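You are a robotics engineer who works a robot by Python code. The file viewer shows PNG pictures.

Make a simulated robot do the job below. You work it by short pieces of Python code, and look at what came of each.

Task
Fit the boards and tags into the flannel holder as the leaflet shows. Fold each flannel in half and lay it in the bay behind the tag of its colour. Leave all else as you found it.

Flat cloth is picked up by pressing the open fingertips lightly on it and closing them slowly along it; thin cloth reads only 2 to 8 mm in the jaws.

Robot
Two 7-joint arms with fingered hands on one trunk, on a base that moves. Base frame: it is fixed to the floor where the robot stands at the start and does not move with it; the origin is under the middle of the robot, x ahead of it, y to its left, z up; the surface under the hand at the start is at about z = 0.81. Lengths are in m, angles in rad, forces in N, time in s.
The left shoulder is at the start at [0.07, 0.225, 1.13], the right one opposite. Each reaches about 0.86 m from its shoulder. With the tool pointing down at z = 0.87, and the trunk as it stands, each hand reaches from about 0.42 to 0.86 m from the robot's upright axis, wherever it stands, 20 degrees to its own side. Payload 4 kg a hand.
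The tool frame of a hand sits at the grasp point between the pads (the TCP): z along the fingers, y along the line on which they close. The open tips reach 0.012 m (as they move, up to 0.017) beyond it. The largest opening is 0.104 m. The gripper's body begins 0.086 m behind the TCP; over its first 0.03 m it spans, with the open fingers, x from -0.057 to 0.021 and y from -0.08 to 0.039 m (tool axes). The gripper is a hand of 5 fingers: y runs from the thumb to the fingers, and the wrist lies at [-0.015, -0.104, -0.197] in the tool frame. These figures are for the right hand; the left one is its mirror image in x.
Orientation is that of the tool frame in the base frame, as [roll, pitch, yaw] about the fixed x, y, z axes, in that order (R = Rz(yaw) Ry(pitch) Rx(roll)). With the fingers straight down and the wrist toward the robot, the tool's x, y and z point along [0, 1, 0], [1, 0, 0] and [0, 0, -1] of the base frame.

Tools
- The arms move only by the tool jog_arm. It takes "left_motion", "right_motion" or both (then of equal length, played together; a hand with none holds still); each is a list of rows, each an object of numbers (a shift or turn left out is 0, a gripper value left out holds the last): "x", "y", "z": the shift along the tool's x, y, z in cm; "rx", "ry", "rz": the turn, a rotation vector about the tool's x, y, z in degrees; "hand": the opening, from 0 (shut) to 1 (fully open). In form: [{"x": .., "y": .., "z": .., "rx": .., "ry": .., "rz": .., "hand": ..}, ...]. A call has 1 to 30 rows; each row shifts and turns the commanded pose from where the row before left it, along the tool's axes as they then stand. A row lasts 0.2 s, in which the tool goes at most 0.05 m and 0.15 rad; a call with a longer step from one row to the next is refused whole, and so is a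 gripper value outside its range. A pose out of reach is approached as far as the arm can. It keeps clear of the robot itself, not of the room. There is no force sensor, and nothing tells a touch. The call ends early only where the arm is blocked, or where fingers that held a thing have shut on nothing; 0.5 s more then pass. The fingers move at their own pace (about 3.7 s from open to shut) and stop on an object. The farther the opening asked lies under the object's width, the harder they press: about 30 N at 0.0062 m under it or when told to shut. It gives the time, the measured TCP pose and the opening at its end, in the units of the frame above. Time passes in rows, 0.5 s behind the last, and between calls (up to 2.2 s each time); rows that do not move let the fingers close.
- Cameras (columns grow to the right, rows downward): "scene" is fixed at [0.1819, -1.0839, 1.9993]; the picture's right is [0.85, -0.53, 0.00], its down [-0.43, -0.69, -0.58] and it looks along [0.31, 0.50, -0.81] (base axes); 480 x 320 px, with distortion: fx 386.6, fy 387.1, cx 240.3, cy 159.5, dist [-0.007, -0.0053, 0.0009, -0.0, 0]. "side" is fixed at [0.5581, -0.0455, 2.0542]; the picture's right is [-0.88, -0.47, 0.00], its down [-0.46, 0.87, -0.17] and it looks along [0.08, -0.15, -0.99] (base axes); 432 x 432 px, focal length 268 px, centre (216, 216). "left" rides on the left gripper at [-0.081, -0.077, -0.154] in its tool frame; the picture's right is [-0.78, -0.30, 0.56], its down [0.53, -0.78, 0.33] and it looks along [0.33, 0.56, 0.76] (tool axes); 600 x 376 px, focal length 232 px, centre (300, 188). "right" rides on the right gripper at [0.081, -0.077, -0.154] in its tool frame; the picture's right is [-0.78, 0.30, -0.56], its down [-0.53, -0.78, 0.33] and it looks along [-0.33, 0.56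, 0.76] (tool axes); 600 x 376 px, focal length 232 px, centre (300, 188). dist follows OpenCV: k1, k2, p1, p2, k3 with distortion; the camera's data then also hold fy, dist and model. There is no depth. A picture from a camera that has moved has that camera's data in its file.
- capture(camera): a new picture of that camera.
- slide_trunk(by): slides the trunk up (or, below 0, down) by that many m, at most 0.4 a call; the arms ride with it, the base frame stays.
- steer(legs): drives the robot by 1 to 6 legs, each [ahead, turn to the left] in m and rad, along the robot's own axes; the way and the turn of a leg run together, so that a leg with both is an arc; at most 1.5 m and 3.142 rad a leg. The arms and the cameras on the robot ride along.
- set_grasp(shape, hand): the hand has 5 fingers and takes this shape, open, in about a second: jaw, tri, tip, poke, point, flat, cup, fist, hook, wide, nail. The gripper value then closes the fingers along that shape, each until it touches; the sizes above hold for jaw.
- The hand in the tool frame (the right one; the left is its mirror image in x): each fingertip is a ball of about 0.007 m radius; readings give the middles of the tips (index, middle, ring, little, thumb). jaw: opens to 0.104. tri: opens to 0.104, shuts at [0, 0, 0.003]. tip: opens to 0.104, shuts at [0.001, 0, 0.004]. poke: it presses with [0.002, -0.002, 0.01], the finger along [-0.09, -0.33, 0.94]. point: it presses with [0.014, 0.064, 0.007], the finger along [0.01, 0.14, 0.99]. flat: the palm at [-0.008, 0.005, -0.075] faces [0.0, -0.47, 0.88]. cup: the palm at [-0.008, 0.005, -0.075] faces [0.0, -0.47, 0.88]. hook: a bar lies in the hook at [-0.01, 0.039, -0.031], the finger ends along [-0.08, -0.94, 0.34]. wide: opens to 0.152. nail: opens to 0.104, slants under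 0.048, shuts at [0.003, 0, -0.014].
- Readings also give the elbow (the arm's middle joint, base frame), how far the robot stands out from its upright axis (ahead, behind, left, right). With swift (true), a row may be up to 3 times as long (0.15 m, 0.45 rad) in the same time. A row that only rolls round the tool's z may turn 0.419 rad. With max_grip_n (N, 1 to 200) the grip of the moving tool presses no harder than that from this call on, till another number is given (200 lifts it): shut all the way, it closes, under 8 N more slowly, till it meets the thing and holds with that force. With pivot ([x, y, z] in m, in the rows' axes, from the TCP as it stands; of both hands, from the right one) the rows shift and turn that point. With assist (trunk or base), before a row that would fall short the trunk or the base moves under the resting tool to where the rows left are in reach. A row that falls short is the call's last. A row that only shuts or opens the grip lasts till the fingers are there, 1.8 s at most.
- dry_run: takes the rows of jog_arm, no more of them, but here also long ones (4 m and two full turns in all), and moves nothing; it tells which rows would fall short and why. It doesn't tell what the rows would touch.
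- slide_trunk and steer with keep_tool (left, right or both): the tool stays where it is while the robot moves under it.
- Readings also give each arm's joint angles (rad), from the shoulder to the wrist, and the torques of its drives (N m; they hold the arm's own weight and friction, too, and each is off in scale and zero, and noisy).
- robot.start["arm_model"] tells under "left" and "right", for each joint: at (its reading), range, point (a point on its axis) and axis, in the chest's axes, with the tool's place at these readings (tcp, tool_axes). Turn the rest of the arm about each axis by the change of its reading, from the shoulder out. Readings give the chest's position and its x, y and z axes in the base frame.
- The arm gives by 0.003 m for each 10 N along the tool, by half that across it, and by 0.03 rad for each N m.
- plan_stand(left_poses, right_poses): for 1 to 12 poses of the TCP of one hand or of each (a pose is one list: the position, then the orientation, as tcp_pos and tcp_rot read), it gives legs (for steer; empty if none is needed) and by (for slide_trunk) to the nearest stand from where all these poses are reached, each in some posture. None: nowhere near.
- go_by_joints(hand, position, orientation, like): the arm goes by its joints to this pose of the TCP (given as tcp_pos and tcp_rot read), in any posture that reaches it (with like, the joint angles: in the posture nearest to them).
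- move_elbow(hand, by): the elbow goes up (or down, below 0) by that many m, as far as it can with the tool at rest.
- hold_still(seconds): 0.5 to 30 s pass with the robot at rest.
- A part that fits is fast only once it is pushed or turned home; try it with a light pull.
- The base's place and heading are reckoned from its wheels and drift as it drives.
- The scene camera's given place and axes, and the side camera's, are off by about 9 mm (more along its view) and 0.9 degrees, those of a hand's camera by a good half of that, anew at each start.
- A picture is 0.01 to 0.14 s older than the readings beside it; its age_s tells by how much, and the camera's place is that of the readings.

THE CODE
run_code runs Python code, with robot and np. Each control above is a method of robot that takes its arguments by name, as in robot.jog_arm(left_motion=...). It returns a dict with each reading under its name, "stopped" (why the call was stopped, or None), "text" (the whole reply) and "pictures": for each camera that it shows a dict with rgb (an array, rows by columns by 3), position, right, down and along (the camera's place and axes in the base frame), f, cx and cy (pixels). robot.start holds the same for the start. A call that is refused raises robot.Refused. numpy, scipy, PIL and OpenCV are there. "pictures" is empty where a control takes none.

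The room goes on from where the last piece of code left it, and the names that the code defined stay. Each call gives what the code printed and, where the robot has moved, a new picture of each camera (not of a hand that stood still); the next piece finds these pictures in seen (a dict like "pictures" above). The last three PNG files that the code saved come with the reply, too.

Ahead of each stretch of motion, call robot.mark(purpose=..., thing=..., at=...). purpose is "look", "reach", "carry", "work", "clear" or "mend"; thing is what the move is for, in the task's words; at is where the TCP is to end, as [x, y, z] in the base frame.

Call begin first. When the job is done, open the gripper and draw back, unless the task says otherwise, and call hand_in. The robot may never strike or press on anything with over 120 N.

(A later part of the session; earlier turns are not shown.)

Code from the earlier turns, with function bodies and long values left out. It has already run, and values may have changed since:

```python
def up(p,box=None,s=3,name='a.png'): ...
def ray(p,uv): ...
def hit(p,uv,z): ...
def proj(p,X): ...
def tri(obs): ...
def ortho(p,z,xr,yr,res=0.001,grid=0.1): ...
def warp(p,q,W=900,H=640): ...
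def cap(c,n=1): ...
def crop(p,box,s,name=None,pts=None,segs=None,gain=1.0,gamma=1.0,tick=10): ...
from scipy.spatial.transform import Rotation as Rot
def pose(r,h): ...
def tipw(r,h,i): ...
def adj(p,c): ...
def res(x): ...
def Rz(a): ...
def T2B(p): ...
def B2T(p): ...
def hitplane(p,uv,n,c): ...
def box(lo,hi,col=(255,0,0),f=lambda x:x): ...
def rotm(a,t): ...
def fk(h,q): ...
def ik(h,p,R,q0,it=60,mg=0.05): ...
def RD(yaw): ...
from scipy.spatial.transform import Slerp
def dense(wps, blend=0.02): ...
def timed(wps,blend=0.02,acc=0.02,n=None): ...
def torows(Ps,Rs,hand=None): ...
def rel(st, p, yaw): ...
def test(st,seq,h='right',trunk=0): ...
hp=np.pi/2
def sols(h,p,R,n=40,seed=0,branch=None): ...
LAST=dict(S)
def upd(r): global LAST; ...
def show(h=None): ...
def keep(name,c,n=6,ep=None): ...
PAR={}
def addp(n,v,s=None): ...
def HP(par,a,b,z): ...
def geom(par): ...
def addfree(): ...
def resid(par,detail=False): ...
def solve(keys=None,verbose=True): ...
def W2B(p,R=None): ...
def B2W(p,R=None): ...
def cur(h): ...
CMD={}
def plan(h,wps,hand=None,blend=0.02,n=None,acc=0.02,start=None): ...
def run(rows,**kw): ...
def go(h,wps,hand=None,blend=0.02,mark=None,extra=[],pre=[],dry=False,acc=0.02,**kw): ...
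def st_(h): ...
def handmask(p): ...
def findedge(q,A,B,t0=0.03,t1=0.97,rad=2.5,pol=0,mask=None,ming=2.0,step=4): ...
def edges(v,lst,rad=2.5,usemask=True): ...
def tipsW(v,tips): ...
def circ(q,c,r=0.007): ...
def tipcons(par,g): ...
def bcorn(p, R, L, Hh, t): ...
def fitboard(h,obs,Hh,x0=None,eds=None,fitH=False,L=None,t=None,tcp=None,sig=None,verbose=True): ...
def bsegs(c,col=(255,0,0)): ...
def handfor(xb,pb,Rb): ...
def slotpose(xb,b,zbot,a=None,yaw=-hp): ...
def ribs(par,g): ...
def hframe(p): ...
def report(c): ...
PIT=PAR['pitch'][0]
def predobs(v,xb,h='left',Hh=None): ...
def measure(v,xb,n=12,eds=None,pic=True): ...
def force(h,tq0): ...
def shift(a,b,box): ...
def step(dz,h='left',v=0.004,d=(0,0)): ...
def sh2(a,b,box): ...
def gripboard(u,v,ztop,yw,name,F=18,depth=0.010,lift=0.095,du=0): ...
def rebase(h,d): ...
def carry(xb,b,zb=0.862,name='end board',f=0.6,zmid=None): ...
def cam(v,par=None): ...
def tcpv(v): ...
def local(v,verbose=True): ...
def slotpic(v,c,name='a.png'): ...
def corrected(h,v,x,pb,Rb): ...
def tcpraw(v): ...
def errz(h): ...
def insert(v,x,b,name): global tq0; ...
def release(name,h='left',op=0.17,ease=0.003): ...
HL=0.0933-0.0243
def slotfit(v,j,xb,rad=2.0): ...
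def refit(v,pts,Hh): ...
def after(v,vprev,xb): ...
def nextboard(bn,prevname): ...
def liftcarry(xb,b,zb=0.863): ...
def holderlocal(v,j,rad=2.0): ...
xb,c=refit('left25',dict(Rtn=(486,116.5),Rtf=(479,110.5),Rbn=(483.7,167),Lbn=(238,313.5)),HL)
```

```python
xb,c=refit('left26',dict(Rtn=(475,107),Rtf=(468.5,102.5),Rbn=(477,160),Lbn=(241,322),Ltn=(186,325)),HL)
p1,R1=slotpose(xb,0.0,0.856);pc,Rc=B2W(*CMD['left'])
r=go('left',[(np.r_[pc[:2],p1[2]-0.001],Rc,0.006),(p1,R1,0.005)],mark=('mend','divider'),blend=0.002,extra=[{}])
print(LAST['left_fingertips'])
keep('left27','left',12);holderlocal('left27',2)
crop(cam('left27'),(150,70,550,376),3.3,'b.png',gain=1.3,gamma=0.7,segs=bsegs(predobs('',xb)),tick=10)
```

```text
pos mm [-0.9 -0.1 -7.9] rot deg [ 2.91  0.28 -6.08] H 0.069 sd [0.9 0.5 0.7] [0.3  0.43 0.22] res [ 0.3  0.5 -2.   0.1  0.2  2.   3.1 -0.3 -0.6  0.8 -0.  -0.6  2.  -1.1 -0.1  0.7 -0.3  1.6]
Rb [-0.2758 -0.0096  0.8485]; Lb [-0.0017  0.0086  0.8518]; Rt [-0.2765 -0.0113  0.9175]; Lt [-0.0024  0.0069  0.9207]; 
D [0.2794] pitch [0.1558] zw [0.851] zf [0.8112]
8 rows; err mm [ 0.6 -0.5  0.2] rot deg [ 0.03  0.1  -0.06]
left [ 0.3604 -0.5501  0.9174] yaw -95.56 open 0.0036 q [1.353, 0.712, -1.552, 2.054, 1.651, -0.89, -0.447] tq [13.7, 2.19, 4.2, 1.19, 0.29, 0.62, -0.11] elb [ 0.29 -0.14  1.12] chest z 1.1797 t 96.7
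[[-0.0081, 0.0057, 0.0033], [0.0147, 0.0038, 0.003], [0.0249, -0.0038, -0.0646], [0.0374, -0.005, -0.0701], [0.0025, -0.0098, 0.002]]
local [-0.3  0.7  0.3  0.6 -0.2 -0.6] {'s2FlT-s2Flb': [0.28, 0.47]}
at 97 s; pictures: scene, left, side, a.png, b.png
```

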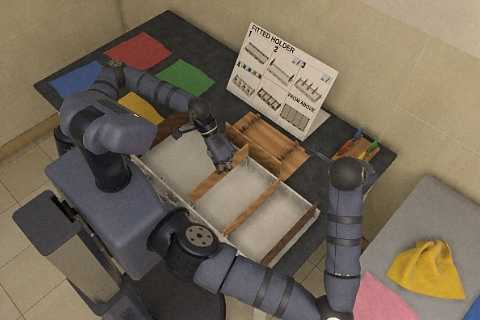

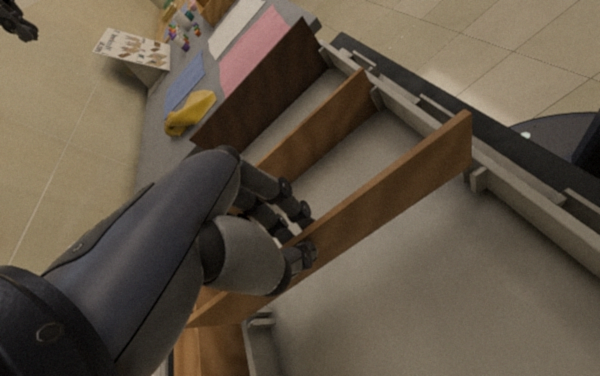

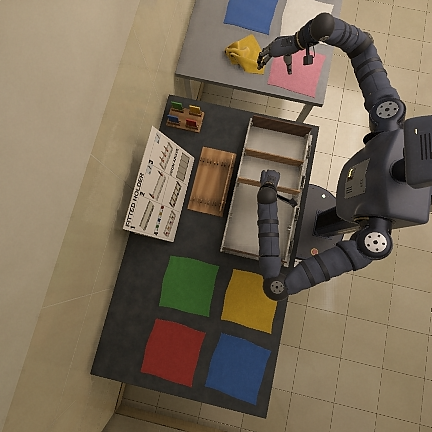

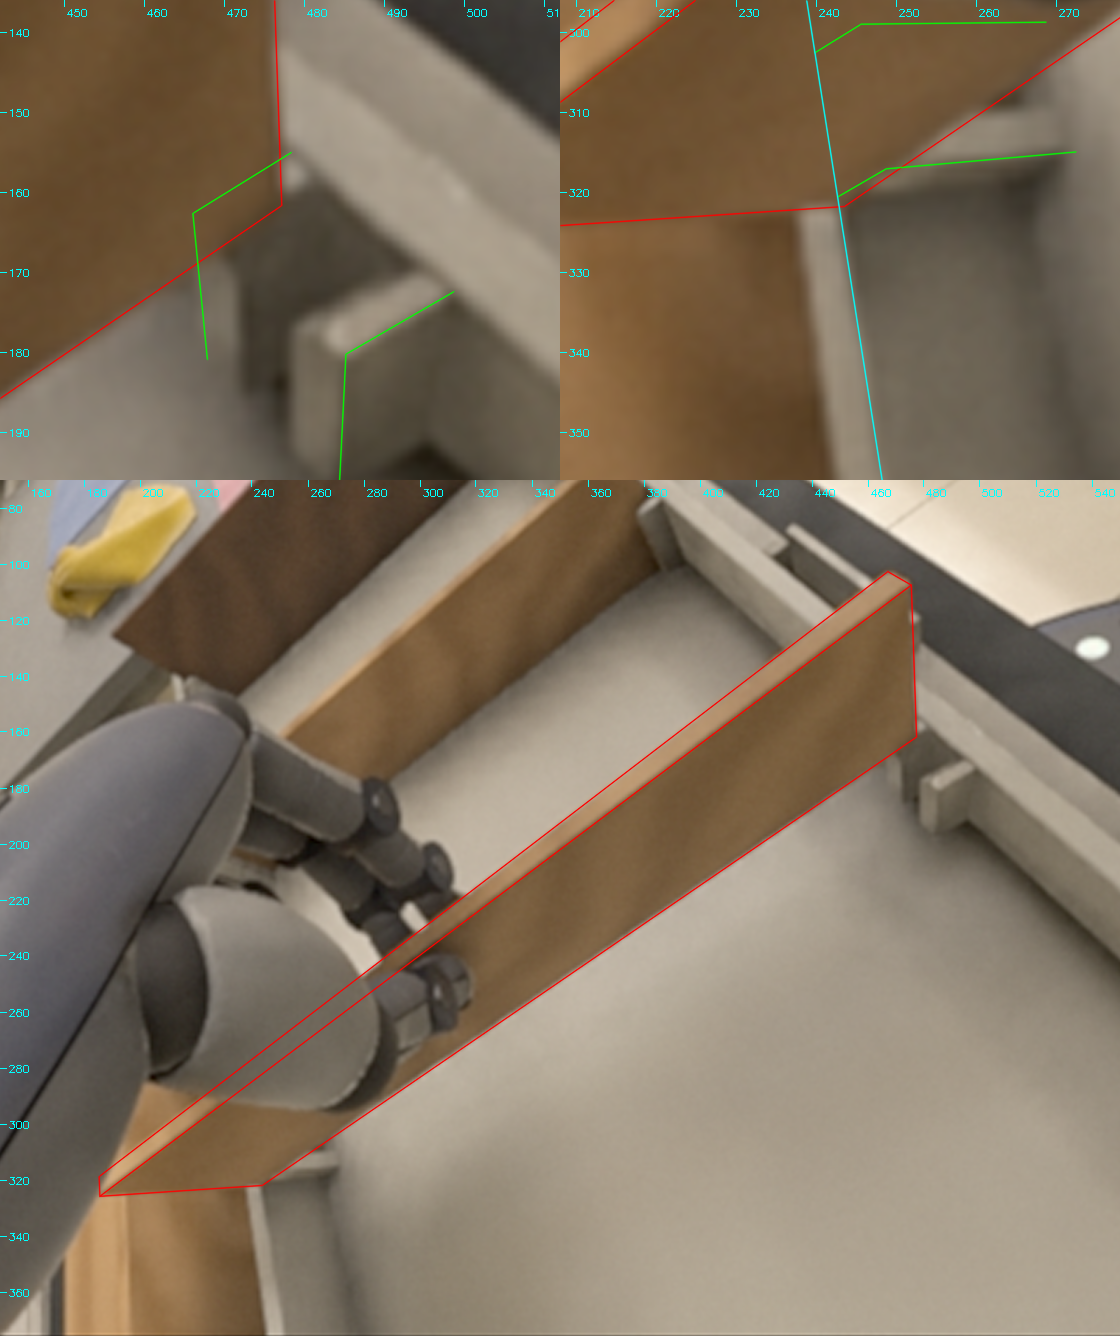

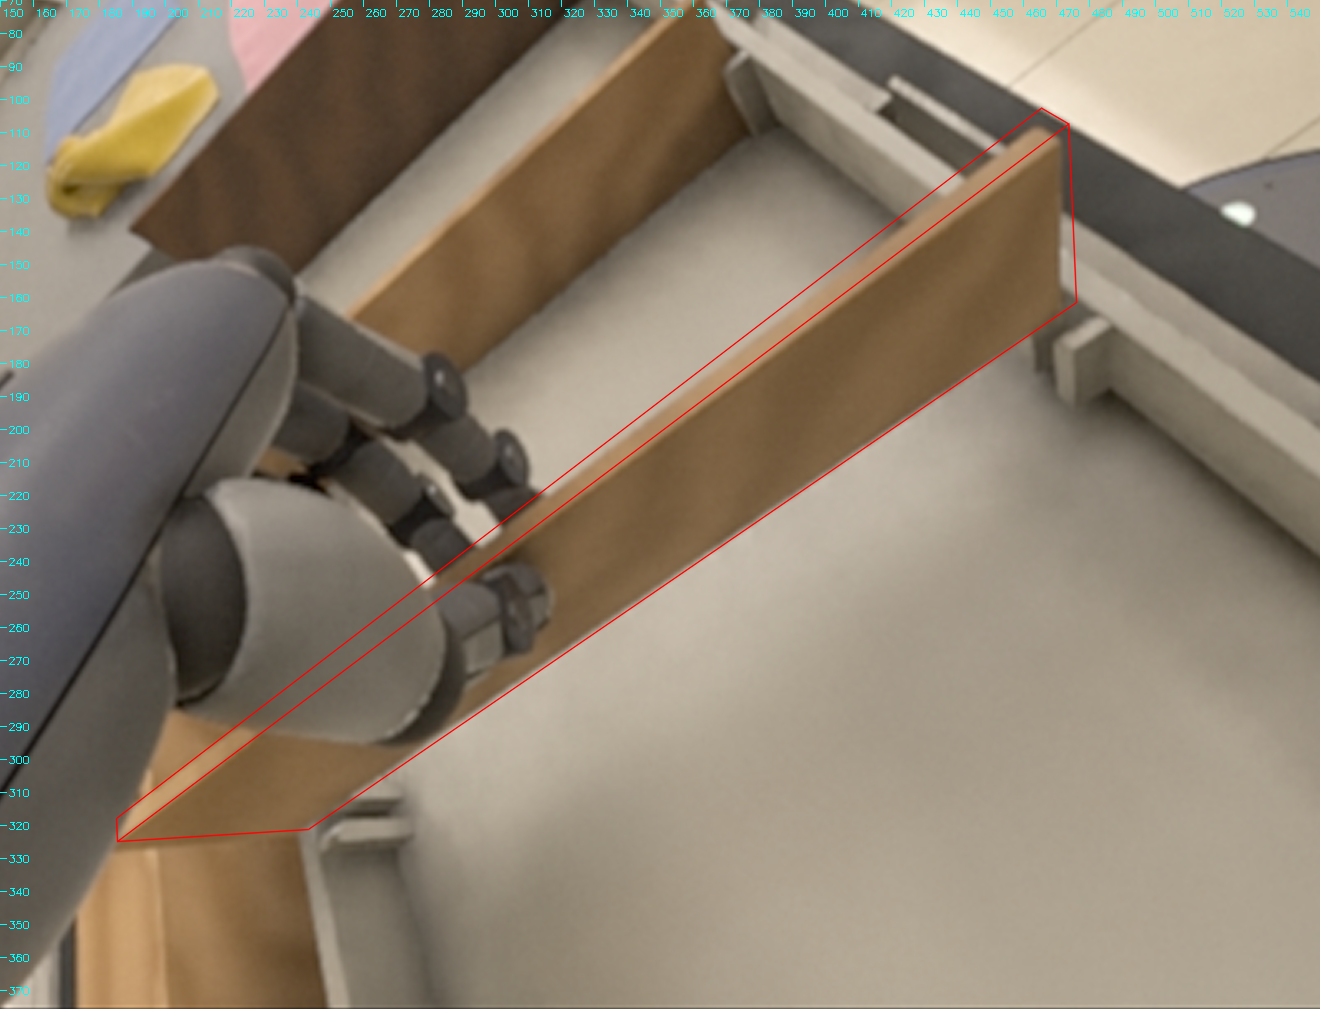

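```python
xb,c=refit('left27',dict(Rtn=(471.5,112.7),Rtf=(465,108),Rbn=(471,163),Lbn=(241,322),Ltn=(183,328)),HL)
ok=insert('left27',xb,0.0,'divider')
print(LAST['left_fingertips'])
xb2,c=after('left28','left27',xb)
```

```text
pos mm [ 0.7 -0.9 -6.6] rot deg [ 1.23  1.45 -6.47] H 0.069 sd [0.8 0.4 0.6] [0.33 0.41 0.22] res [ 0.5  0.6 -1.5  0.3  0.1  1.7 -0.5  0.7  0.   0.4 -0.5  0.   0.6 -0.1  0.   1.  -0.8  2. ]
Rb [-0.2737 -0.0022  0.853 ]; Lb [ 0.0009 -0.0005  0.8576]; Rt [-0.2749 -0.0002  0.9219]; Lt [-0.0003  0.0015  0.9266]; 
D [0.2794] pitch [0.1558] zw [0.851] zf [0.8112]
5 rows; err mm [ 1.1 -0.5  0.1] rot deg [0.08 0.09 0.37]
left [ 0.3586 -0.5505  0.905 ] yaw -95.42 open 0.0029 q [1.344, 0.691, -1.571, 2.035, 1.634, -0.904, -0.431] tq [13.43, 2.22, 3.85, 1.3, 0.32, 0.56, -0.2] elb [ 0.3  -0.15  1.12] chest z 1.1797 t 98.1
give -0.12667952300826624 [ 0.3 -0.   0.6]
6 rows; err mm [ 1.2 -0.9  7.1] rot deg [-0.08 -0.36  0.37]
left [ 0.3587 -0.551   0.8752] yaw -95.43 open 0.0027 q [1.302, 0.681, -1.618, 2.005, 1.585, -0.848, -0.459] tq [8.97, 2.47, -1.04, 0.47, -0.17, -0.48, -0.3] elb [ 0.29 -0.15  1.11] chest z 1.1796 t 99.8
give 6.873320476991629 [ 1.4  0.9 13.7]
[[-0.0081, 0.0046, 0.0029], [0.0076, 0.003, 0.0021], [0.0249, -0.0038, -0.0646], [0.0374, -0.005, -0.0701], [0.0044, -0.0111, 0.0023]]
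miss left28 ('Rtf', 'Ltf', 0.03, 0.42)
miss left28 ('Rtn', 'Rbn', 0.05, 0.55)
miss left28 ('Ltn', 'Lbn', 0.05, 0.55)
miss left28 ('Rbn', 'Lbn', 0.12, 0.88)
pos mm [ 0.7 -0.  -6.6] rot deg [ 1.23  1.45 -6.47] H 0.069 sd [2. 1. 2.] [2.86 2.86 2.86] res []
Rb [-0.2761 -0.0024  0.812 ]; Lb [-0.0014 -0.0004  0.8142]; Rt [-0.2767 -0.0023  0.881 ]; Lt [-0.002  -0.0002  0.8832]; 
D [0.2794] pitch [0.1558] zw [0.851] zf [0.8112]
at 100 s; pictures: scene, left, side, a.png
```

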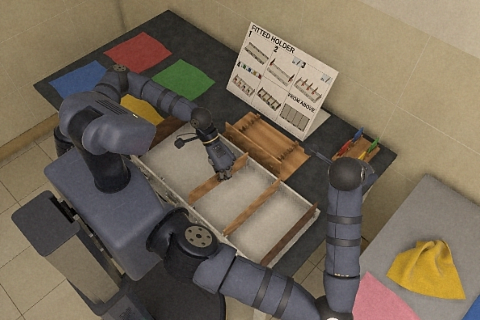

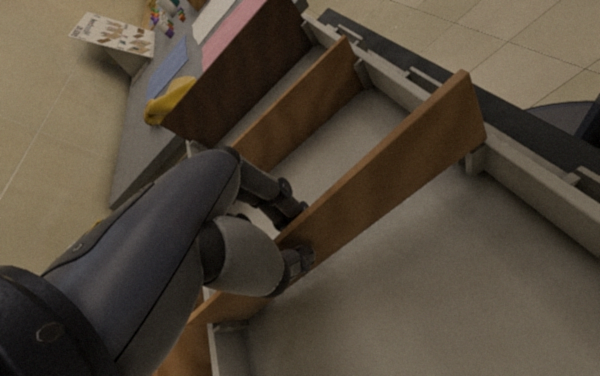

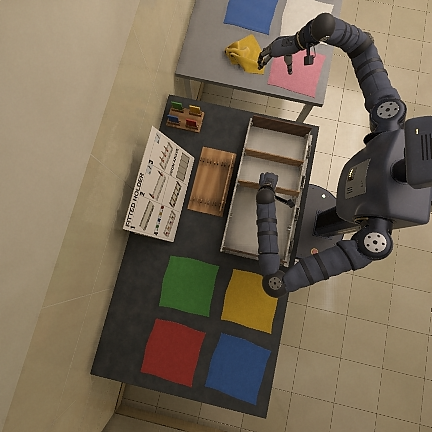

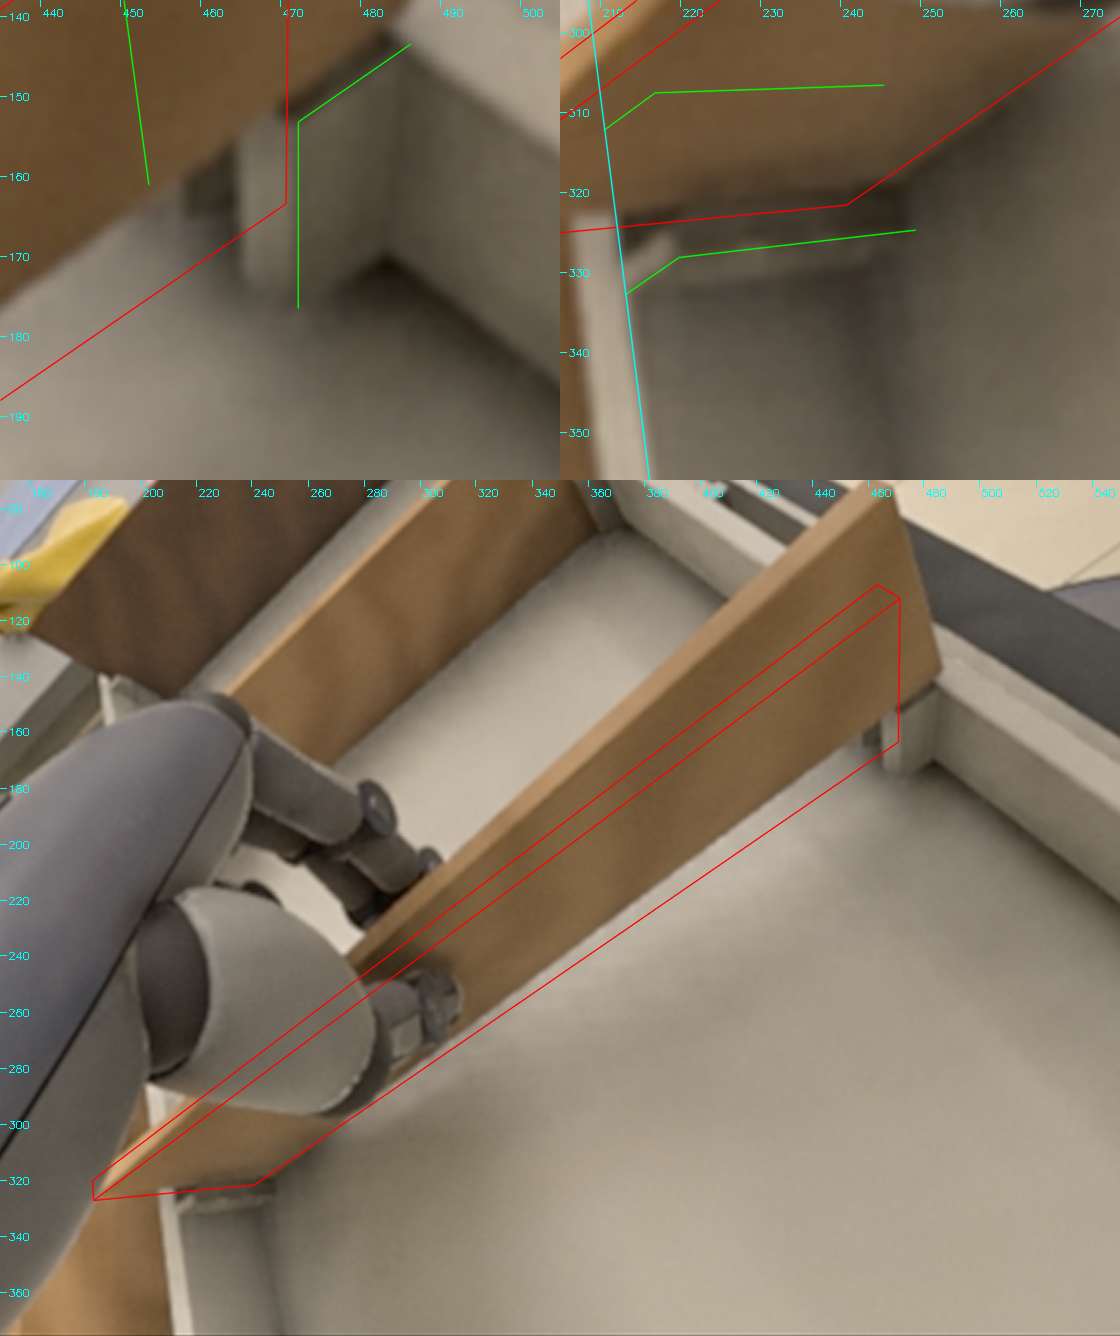

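```python
keep('left28','left',16);keep('scene28','scene',6);keep('side28','side',4)
holderlocal('left28',2)
xb,c=fitboard('left',{'left28':dict(Rtn=(469,74),Rtf=(462,69.5),Rbn=(486.5,137))},HL,x0=[0.003,-0.002,-0.025,0.03,-0.12,-0.08],eds={'left28':[('Rtf','Ltf',0.03,0.42),('Rtn','Rbn'),('Ltn','Lbn',0.1,0.6),('Rbn','Lbn',0.08,0.5)]},tcp=tcpv('left28'),sig=[0.006,0.005,0.01,0.1,0.2,0.1]);report(c)
q=cam('left28');g=geom(PAR)
crop(q,(150,50,550,376),3.3,'a.png',gain=1.3,gamma=0.7,segs=bsegs(c),tick=10)
crop(q,(440,110,510,180),12,'b.png',gain=1.3,gamma=0.8,tick=10)
```

```text
left28 missed [('s2FlT', 's2FlW')]
local [-0.6  1.   0.7  0.8 -0.4 -0.6] {'hWiL-hWiR': [-0.24, 0.6]}
pos mm [  3.9  -2.1 -24.9] rot deg [ 1.68 -7.84 -4.98] H 0.069 sd [0.9 0.7 0.9] [0.44 0.42 0.26] res [ 1.5 -0.9 -2.4 -1.9  0.7  0.5  0.9 -0.1 -0.6  0.1  0.   0.  -0.2 -0. ]
Rb [-0.2822  0.0049  0.8535]; Lb [-0.0108 -0.0004  0.8116]; Rt [-0.2717  0.0038  0.9217]; Lt [-0.0003 -0.0015  0.8798]; 
D [0.2794] pitch [0.1558] zw [0.851] zf [0.8112]
at 100 s; pictures: a.png, b.png
```

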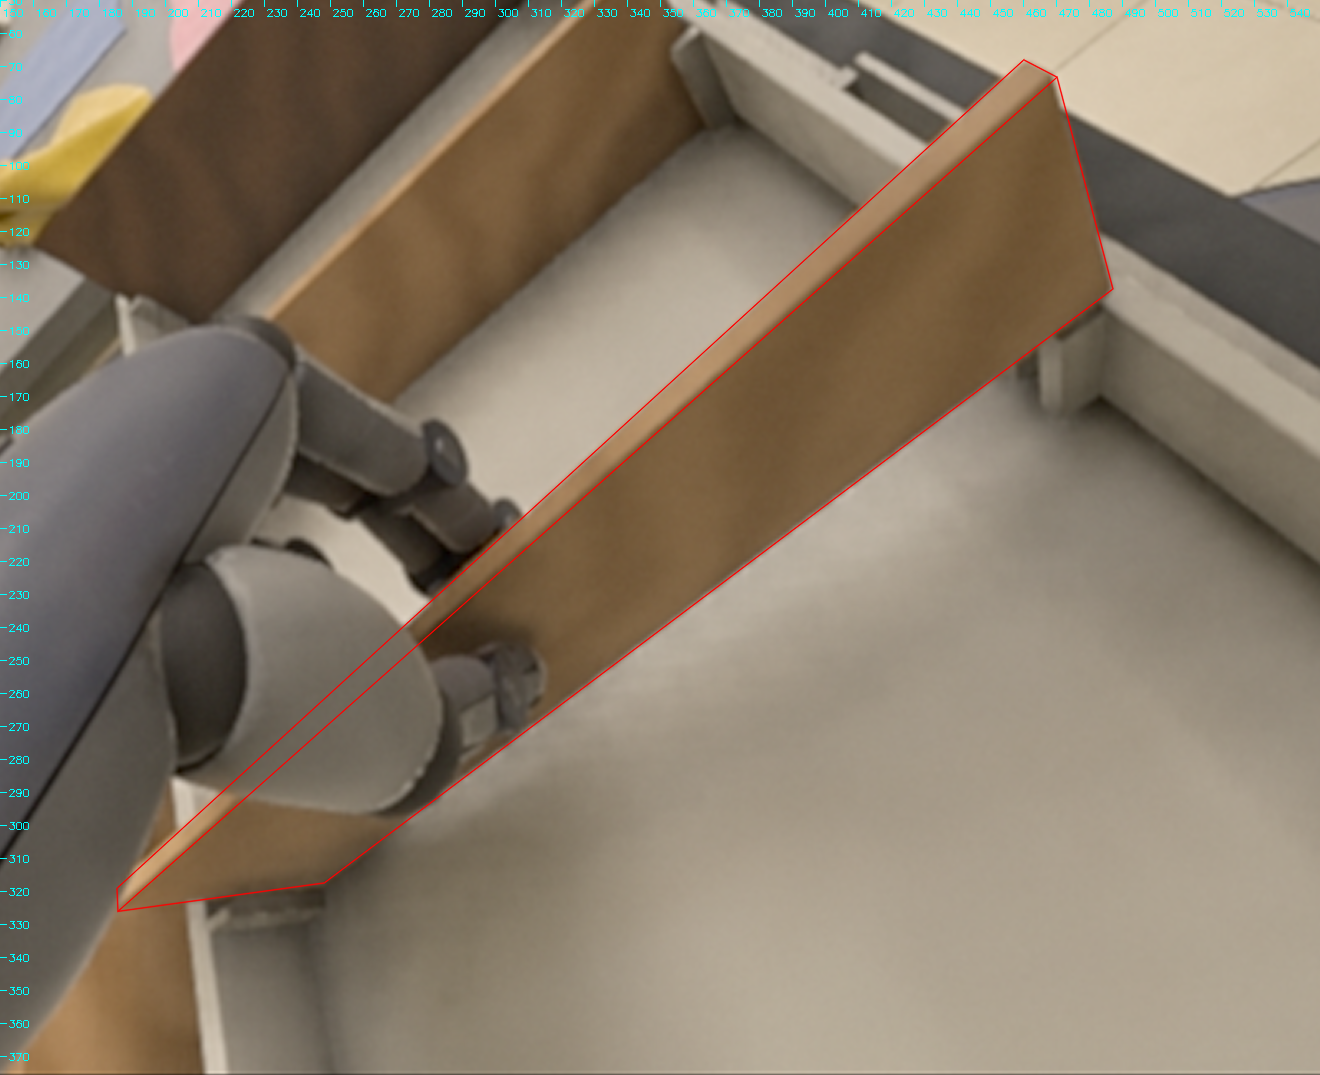

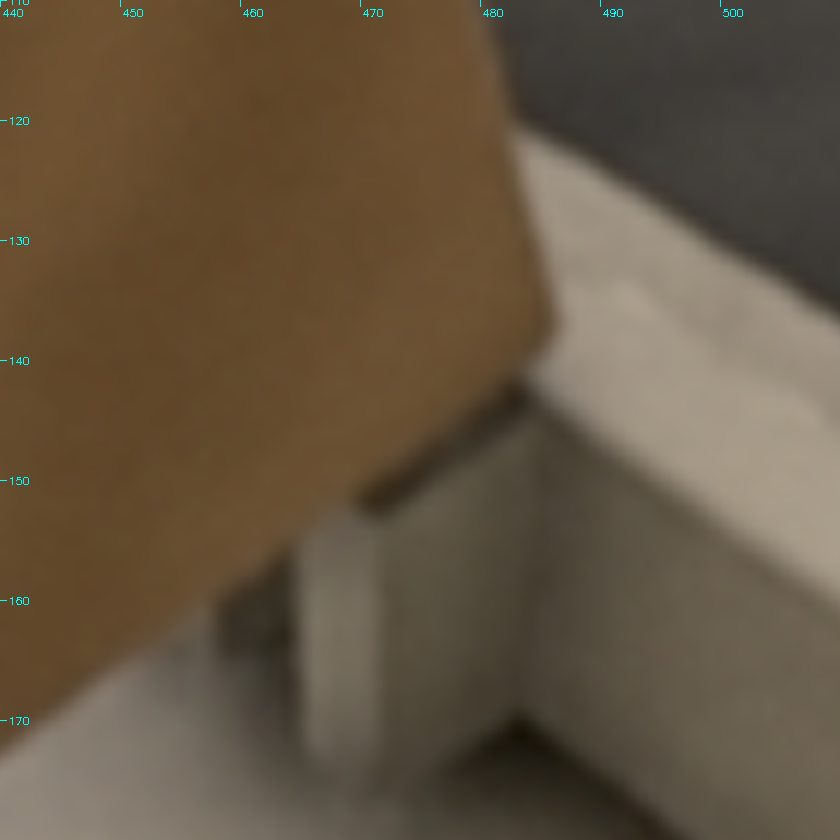

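```python
Rb=RD(-hp+PAR['H'][2])@Rot.from_rotvec([0,np.radians(-2.9),0]).as_matrix()
pb=HP(PAR,-0.1392,0.0,0.8480)-Rb@np.array([0,0,HL])
P_,R_=tcpv('left28');off=tcpraw('left28')[0]-P_
p1,R1=handfor(xb,pb,Rb);p1=p1+off+[-0.0008,0.0005,0]
pc,Rc=B2W(*CMD['left']);p0,_=cur('left');print(p0,p1)
r=go('left',[(np.r_[pc[:2],p0[2]+0.002],Rc,0.005),(p1,R1,0.006)],mark=('mend','divider'),blend=0.002,extra=[{}])
print(LAST['left_fingertips'])
keep('left29','left',12);holderlocal('left29',2)
xb,c=fitboard('left',{},HL,x0=xb[:6],eds={'left29':[('Rtf','Ltf',0.03,0.42),('Rtn','Rbn'),('Ltn','Lbn',0.1,0.7),('Rbn','Lbn',0.08,0.5)]},tcp=tcpv('left29'),sig=[0.004,0.004,0.004,0.1,0.1,0.1]);report(c);slotpic('left29',c)
```

```text
[ 0.3587 -0.551   0.8752] [ 0.3608 -0.552   0.8911]
10 rows; err mm [ 0.6 -0.2  0.5] rot deg [ 0.07 -0.09 -0.01]
left [ 0.3613 -0.5522  0.8916] yaw -94.45 open 0.0023 q [1.33, 0.71, -1.613, 2.1, 1.436, -0.826, -0.344] tq [13.71, 3.03, 4.12, 1.65, 0.09, 0.74, -0.17] elb [ 0.29 -0.14  1.12] chest z 1.1796 t 102.0
[[-0.0079, 0.0062, 0.0029], [0.008, 0.0045, 0.0046], [0.0249, -0.0038, -0.0646], [0.0374, -0.005, -0.0701], [0.0019, -0.01, 0.002]]
local [-0.3  0.8  0.4  0.5  0.  -1.1] {'s2FlT-s2Flb': [0.58, 0.75]}
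miss left29 ('Rtn', 'Rbn')
miss left29 ('Ltn', 'Lbn', 0.1, 0.7)
pos mm [  3.3  -2.5 -23.3] rot deg [  1.51 -13.71  -4.35] H 0.069 sd [4.  2.8 3.8] [1.24 1.21 0.63] res [ 0.1 -0.2 -0.1  0.1]
Rb [-0.2822  0.0026  0.8679]; Lb [-0.0107 -0.001   0.8265]; Rt [-0.2718  0.0023  0.9361]; Lt [-0.0003 -0.0014  0.8947]; 
D [0.2794] pitch [0.1558] zw [0.851] zf [0.8112]
at 102 s; pictures: scene, left, side, a.png
```

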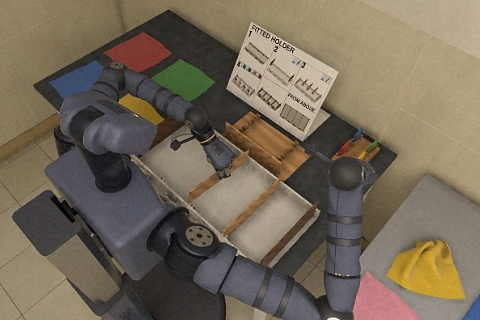

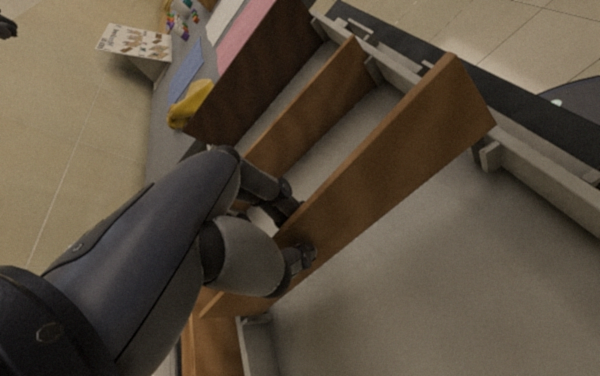

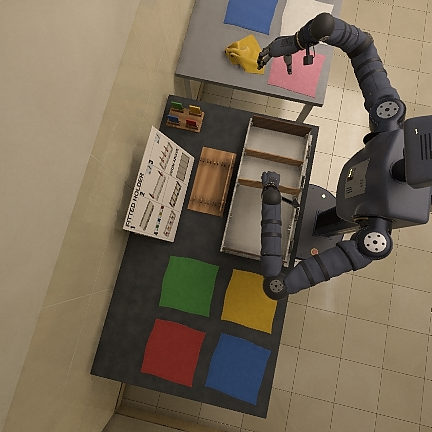

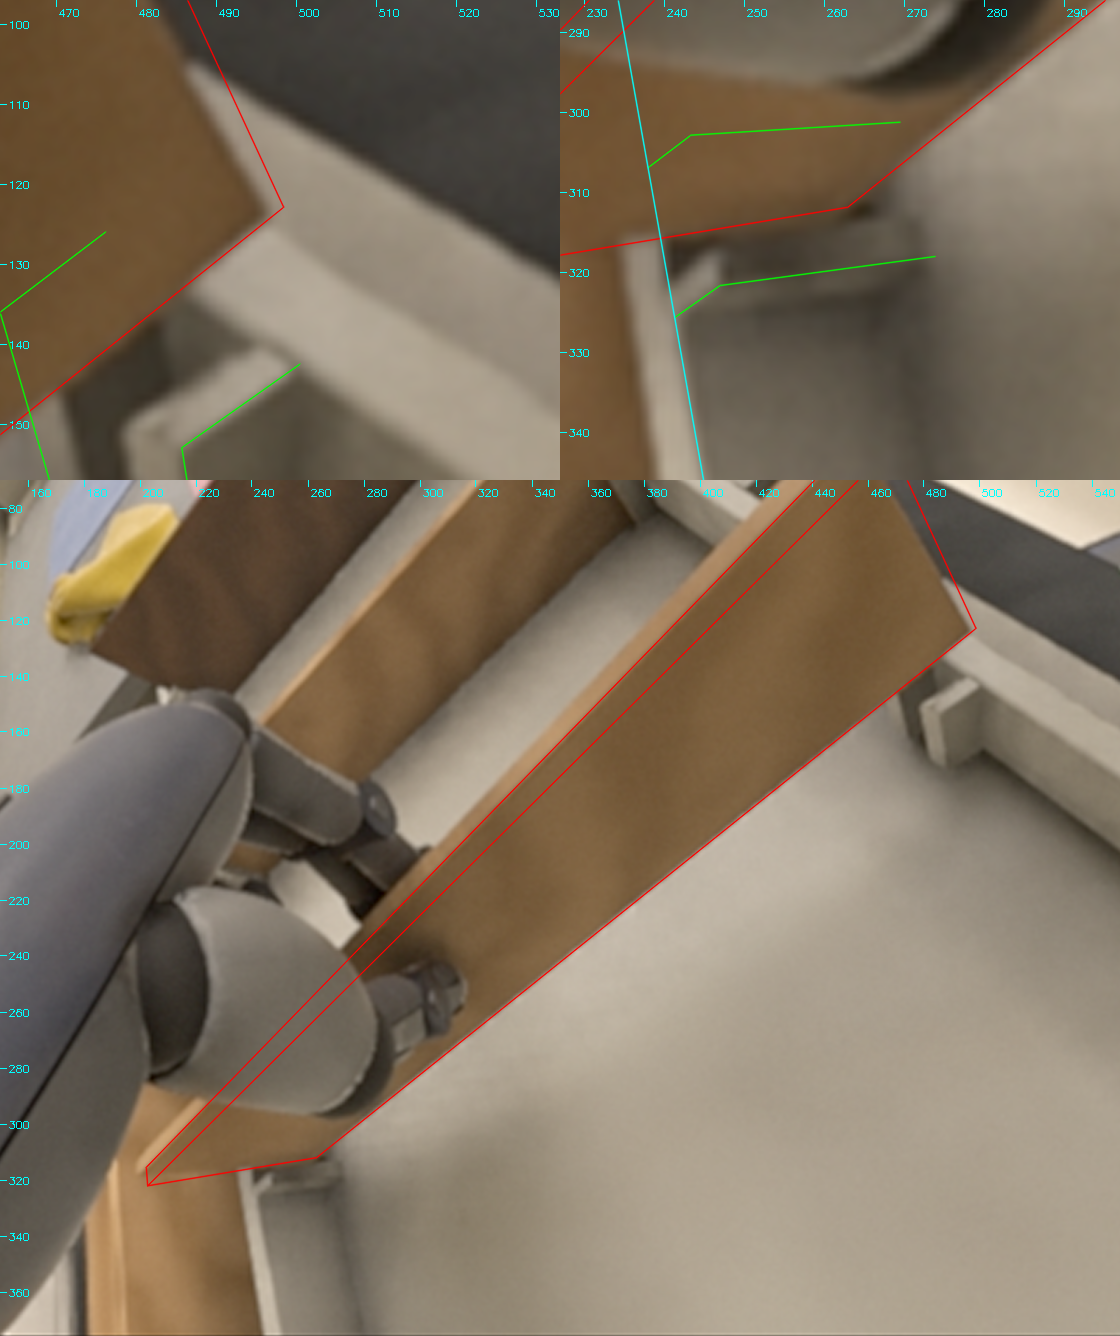

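```python
xb,c=fitboard('left',{'left29':dict(Rtn=(456,55),Rtf=(448,52.5),Rbn=(497,123.5),Ltn=(200,317.5))},HL,x0=xb[:6],eds={'left29':[('Rtf','Ltf',0.03,0.42),('Rtn','Rbn'),('Ltn','Lbn',0.1,0.7),('Rbn','Lbn',0.08,0.5)]},tcp=tcpv('left29'),sig=[0.006,0.005,0.01,0.1,0.2,0.1]);report(c)
crop(cam('left29'),(150,40,550,376),3.3,'a.png',gain=1.3,gamma=0.7,segs=bsegs(c),tick=10)
print(cur('left'))
```

```text
pos mm [  4.6   1.6 -23.9] rot deg [  5.71 -13.68  -4.07] H 0.069 sd [0.7 0.7 0.7] [0.53 0.32 0.23] res [ 1.8 -0.5 -0.5 -2.9 -0.2  0.5  0.3  1.2  0.3 -0.3 -0.3 -0.2 -0.3  1.3 -0.2  0.9]
Rb [-0.281   0.0029  0.8684]; Lb [-0.0094  0.0003  0.8279]; Rt [-0.271  -0.0025  0.9365]; Lt [ 0.0007 -0.0051  0.896 ]; 
D [0.2794] pitch [0.1558] zw [0.851] zf [0.8112]
(array([ 0.3613, -0.5522,  0.8916]), array([[ 0.9932, -0.0775,  0.0866],
       [-0.0748, -0.9966, -0.0332],
       [ 0.0889,  0.0265, -0.9957]]))
at 102 s; pictures: a.png
```

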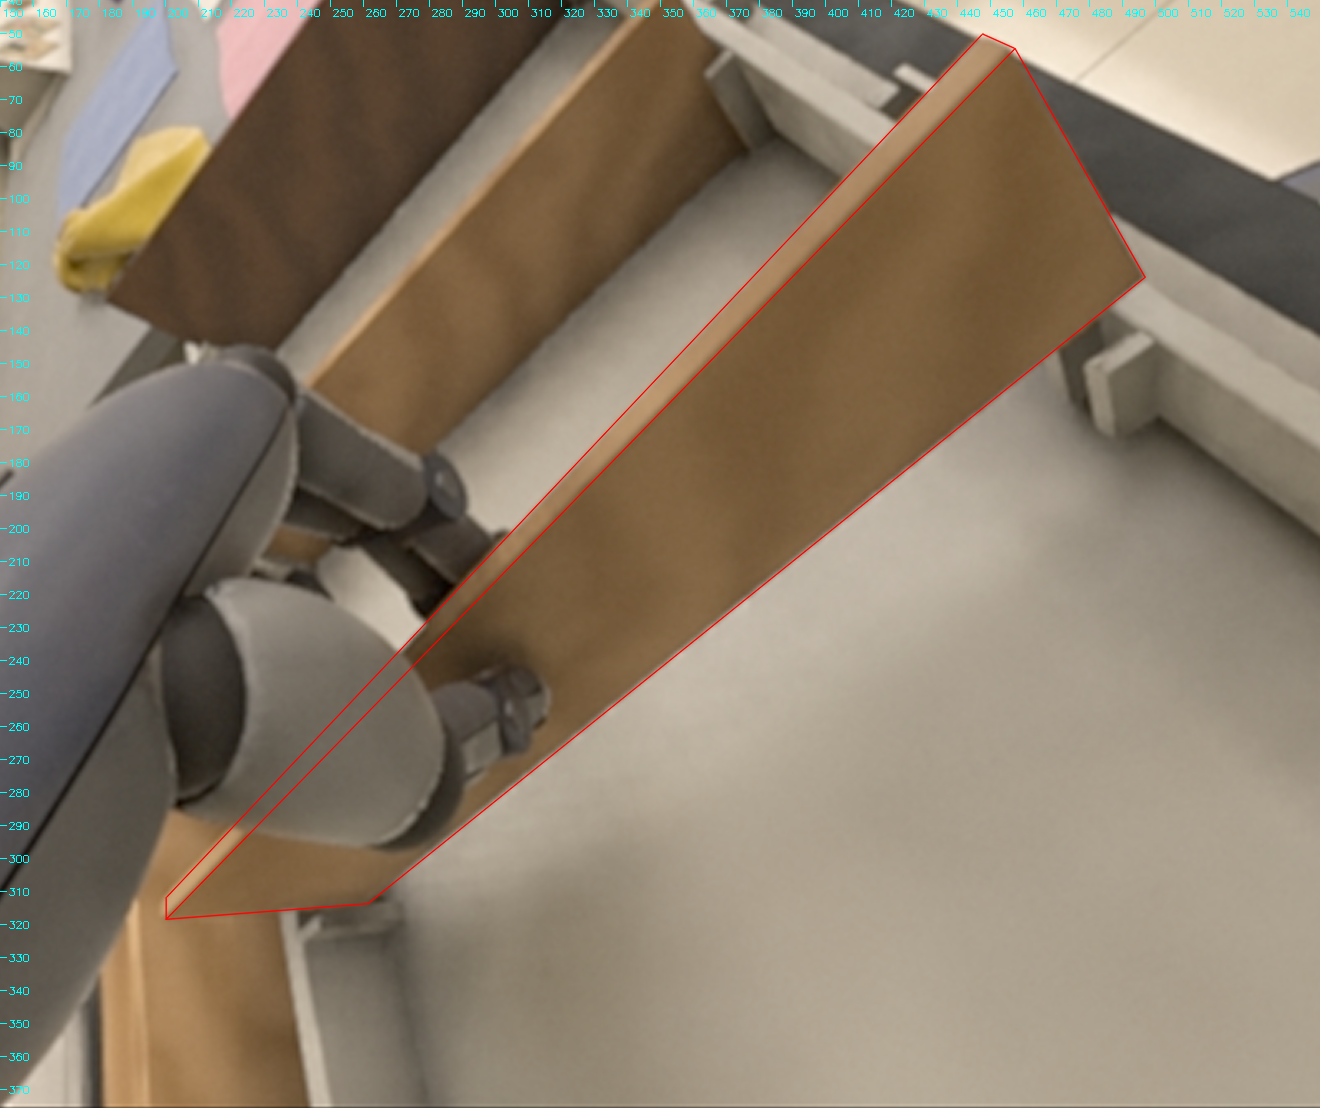

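```python
pc,Rc=B2W(*CMD['left'])
R1=Rc@Rot.from_rotvec([np.radians(-2.5),0,0]).as_matrix()
r=go('left',[(pc+[0.0035,0.0003,-0.012],R1,0.004)],mark=('mend','divider'))
print(LAST['left_fingertips'])
keep('left30','left',12);holderlocal('left30',2)
TE=[('Rtf','Ltf',0.03,0.42),('Rtn','Rbn'),('Ltn','Lbn',0.1,0.6),('Rbn','Lbn',0.08,0.5)]
xb,c=fitboard('left',{},HL,x0=xb[:6],eds={'left30':TE},tcp=tcpv('left30'),sig=[0.004,0.003,0.003,0.1,0.1,0.1]);report(c)
crop(cam('left30'),(150,40,550,376),3.3,'a.png',gain=1.3,gamma=0.7,segs=bsegs(c),tick=10)
crop(cam('left30'),(455,100,525,180),10,'b.png',gain=1.3,gamma=0.8,tick=10)
```

```text
4 rows; err mm [ 0.4 -0.1  0.7] rot deg [0.18 0.13 0.29]
left [ 0.3647 -0.5518  0.8798] yaw -94.36 open 0.0017 q [1.286, 0.728, -1.613, 2.075, 1.454, -0.773, -0.408] tq [13.08, 3.45, 3.94, 1.85, 0.23, 0.78, -0.13] elb [ 0.28 -0.14  1.11] chest z 1.1796 t 103.1
[[-0.0079, 0.0062, 0.0029], [0.005, 0.005, 0.0028], [0.0249, -0.0038, -0.0646], [0.0374, -0.005, -0.0701], [0.0008, -0.0096, 0.0014]]
local [-0.1  0.7  0.4  0.5 -0.  -1.2] {'s2FlT-s2FlW': [0.25, 0.72], 's2FlT-s2Flb': [0.48, 0.69]}
miss left30 ('Rtf', 'Ltf', 0.03, 0.42)
pos mm [  3.2   1.  -25.6] rot deg [  5.53 -11.29  -4.54] H 0.069 sd [0.8 0.9 1.4] [0.89 0.41 0.26] res [-0.  -0.  -0.1  0.2 -0.   0.1]
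Rb [-0.2772  0.0014  0.853 ]; Lb [-0.0043 -0.0003  0.8219]; Rt [-0.2694 -0.0007  0.9215]; Lt [ 0.0035 -0.0024  0.8904]; 
D [0.2794] pitch [0.1558] zw [0.851] zf [0.8112]
at 103 s; pictures: scene, left, side, a.png, b.png
```

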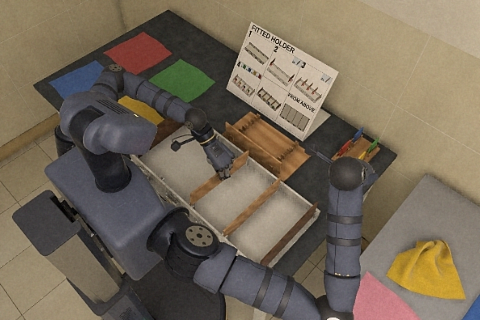

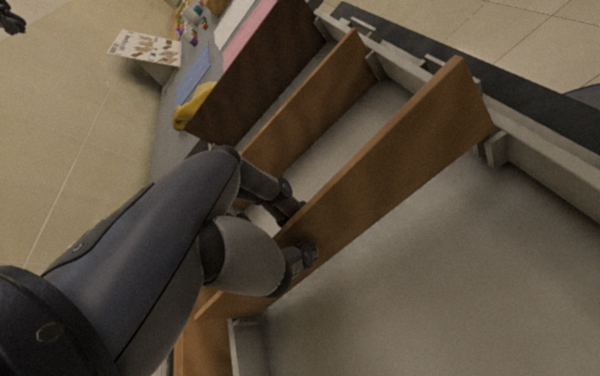

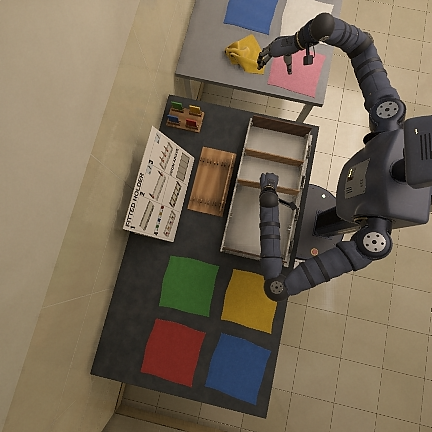

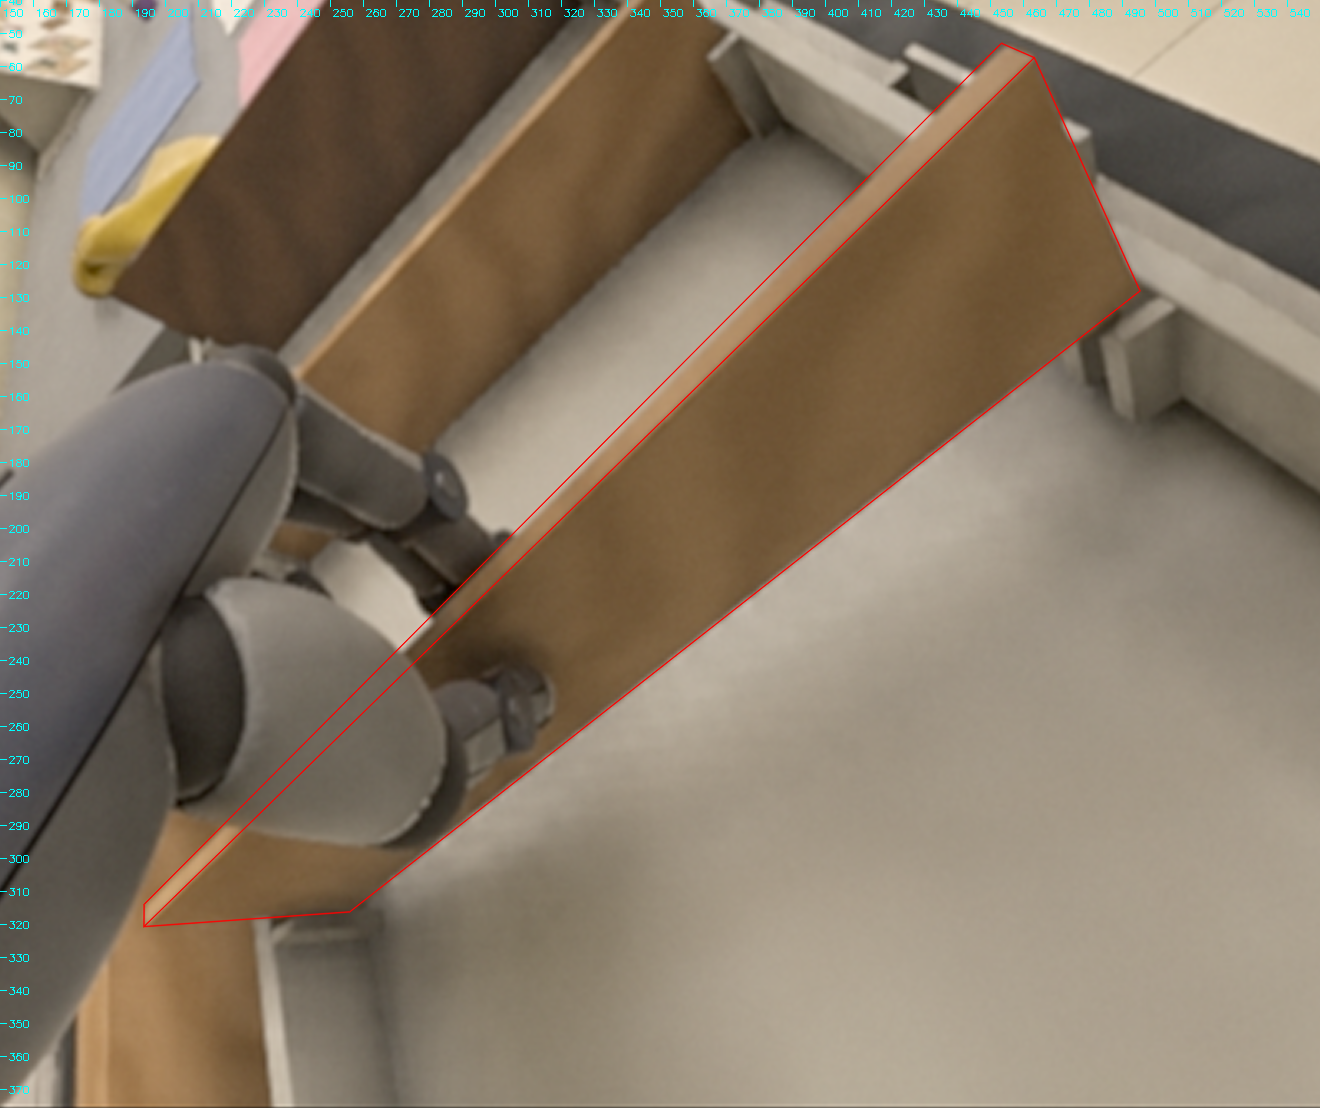

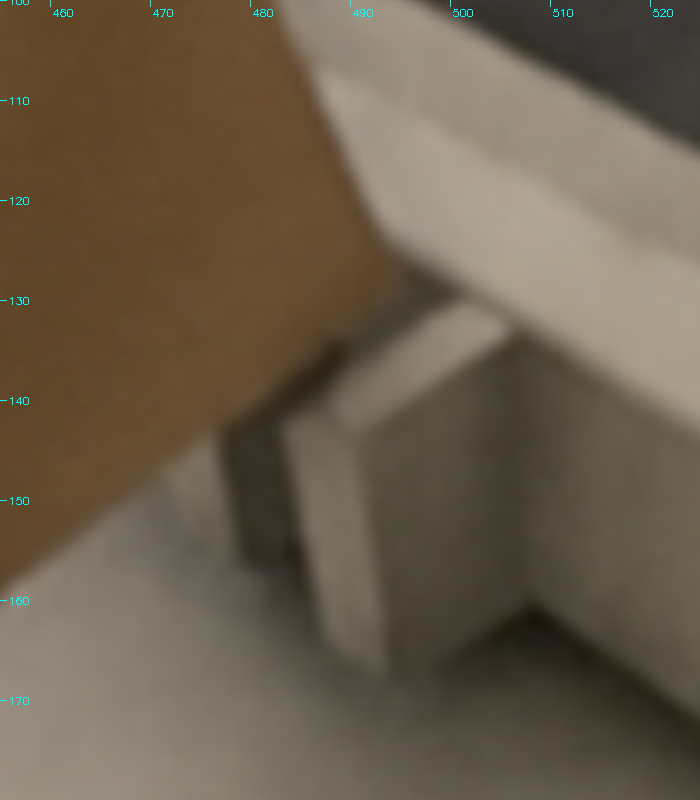

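```python
pc,Rc=B2W(*CMD['left']);tq0=LAST['left_joint torques']
r=go('left',[(pc+[-0.0005,0,-0.011],Rc,0.004),(pc+[-0.0035,0,-0.027],Rc,0.004),(pc+[-0.0035,0,-0.031],Rc,0.004)],mark=('work','divider'),blend=0.002)
print(force('left',tq0),LAST['left_fingertips'])
keep('left31','left',12);holderlocal('left31',2)
P_,R_=tcpv('left31');Rb=RD(-hp+PAR['H'][2]);pb=HP(PAR,-0.139,0,0.8105+HL)
x0=np.r_[R_.T@(pb-P_),Rot.from_matrix(R_.T@Rb).as_rotvec()]
crop(cam('left31'),(150,40,550,376),3.3,'a.png',gain=1.3,gamma=0.7,segs=bsegs(bcorn(pb,Rb,0.2747,HL,0.006)),tick=10)
```

```text
8 rows; err mm [ 0.7 -0.6  5.9] rot deg [-0.02 -0.2   0.22]
left [ 0.3615 -0.5523  0.854 ] yaw -94.45 open 0.0021 q [1.232, 0.721, -1.635, 2.053, 1.398, -0.733, -0.424] tq [9.77, 3.78, 0.44, 0.79, 0.05, -0.37, -0.17] elb [ 0.28 -0.14  1.09] chest z 1.1799 t 105.0
[0.8 0.1 9.4] [[-0.0067, 0.0053, 0.003], [0.0066, 0.0046, 0.0034], [0.0249, -0.0038, -0.0646], [0.0374, -0.005, -0.0701], [-0.0012, -0.0099, 0.0015]]
local [-0.3  0.8  0.8  0.5  0.1  0.9] {'s2FlT-s2Flb': [-1.61, 0.03]}
at 105 s; pictures: scene, left, side, a.png
```

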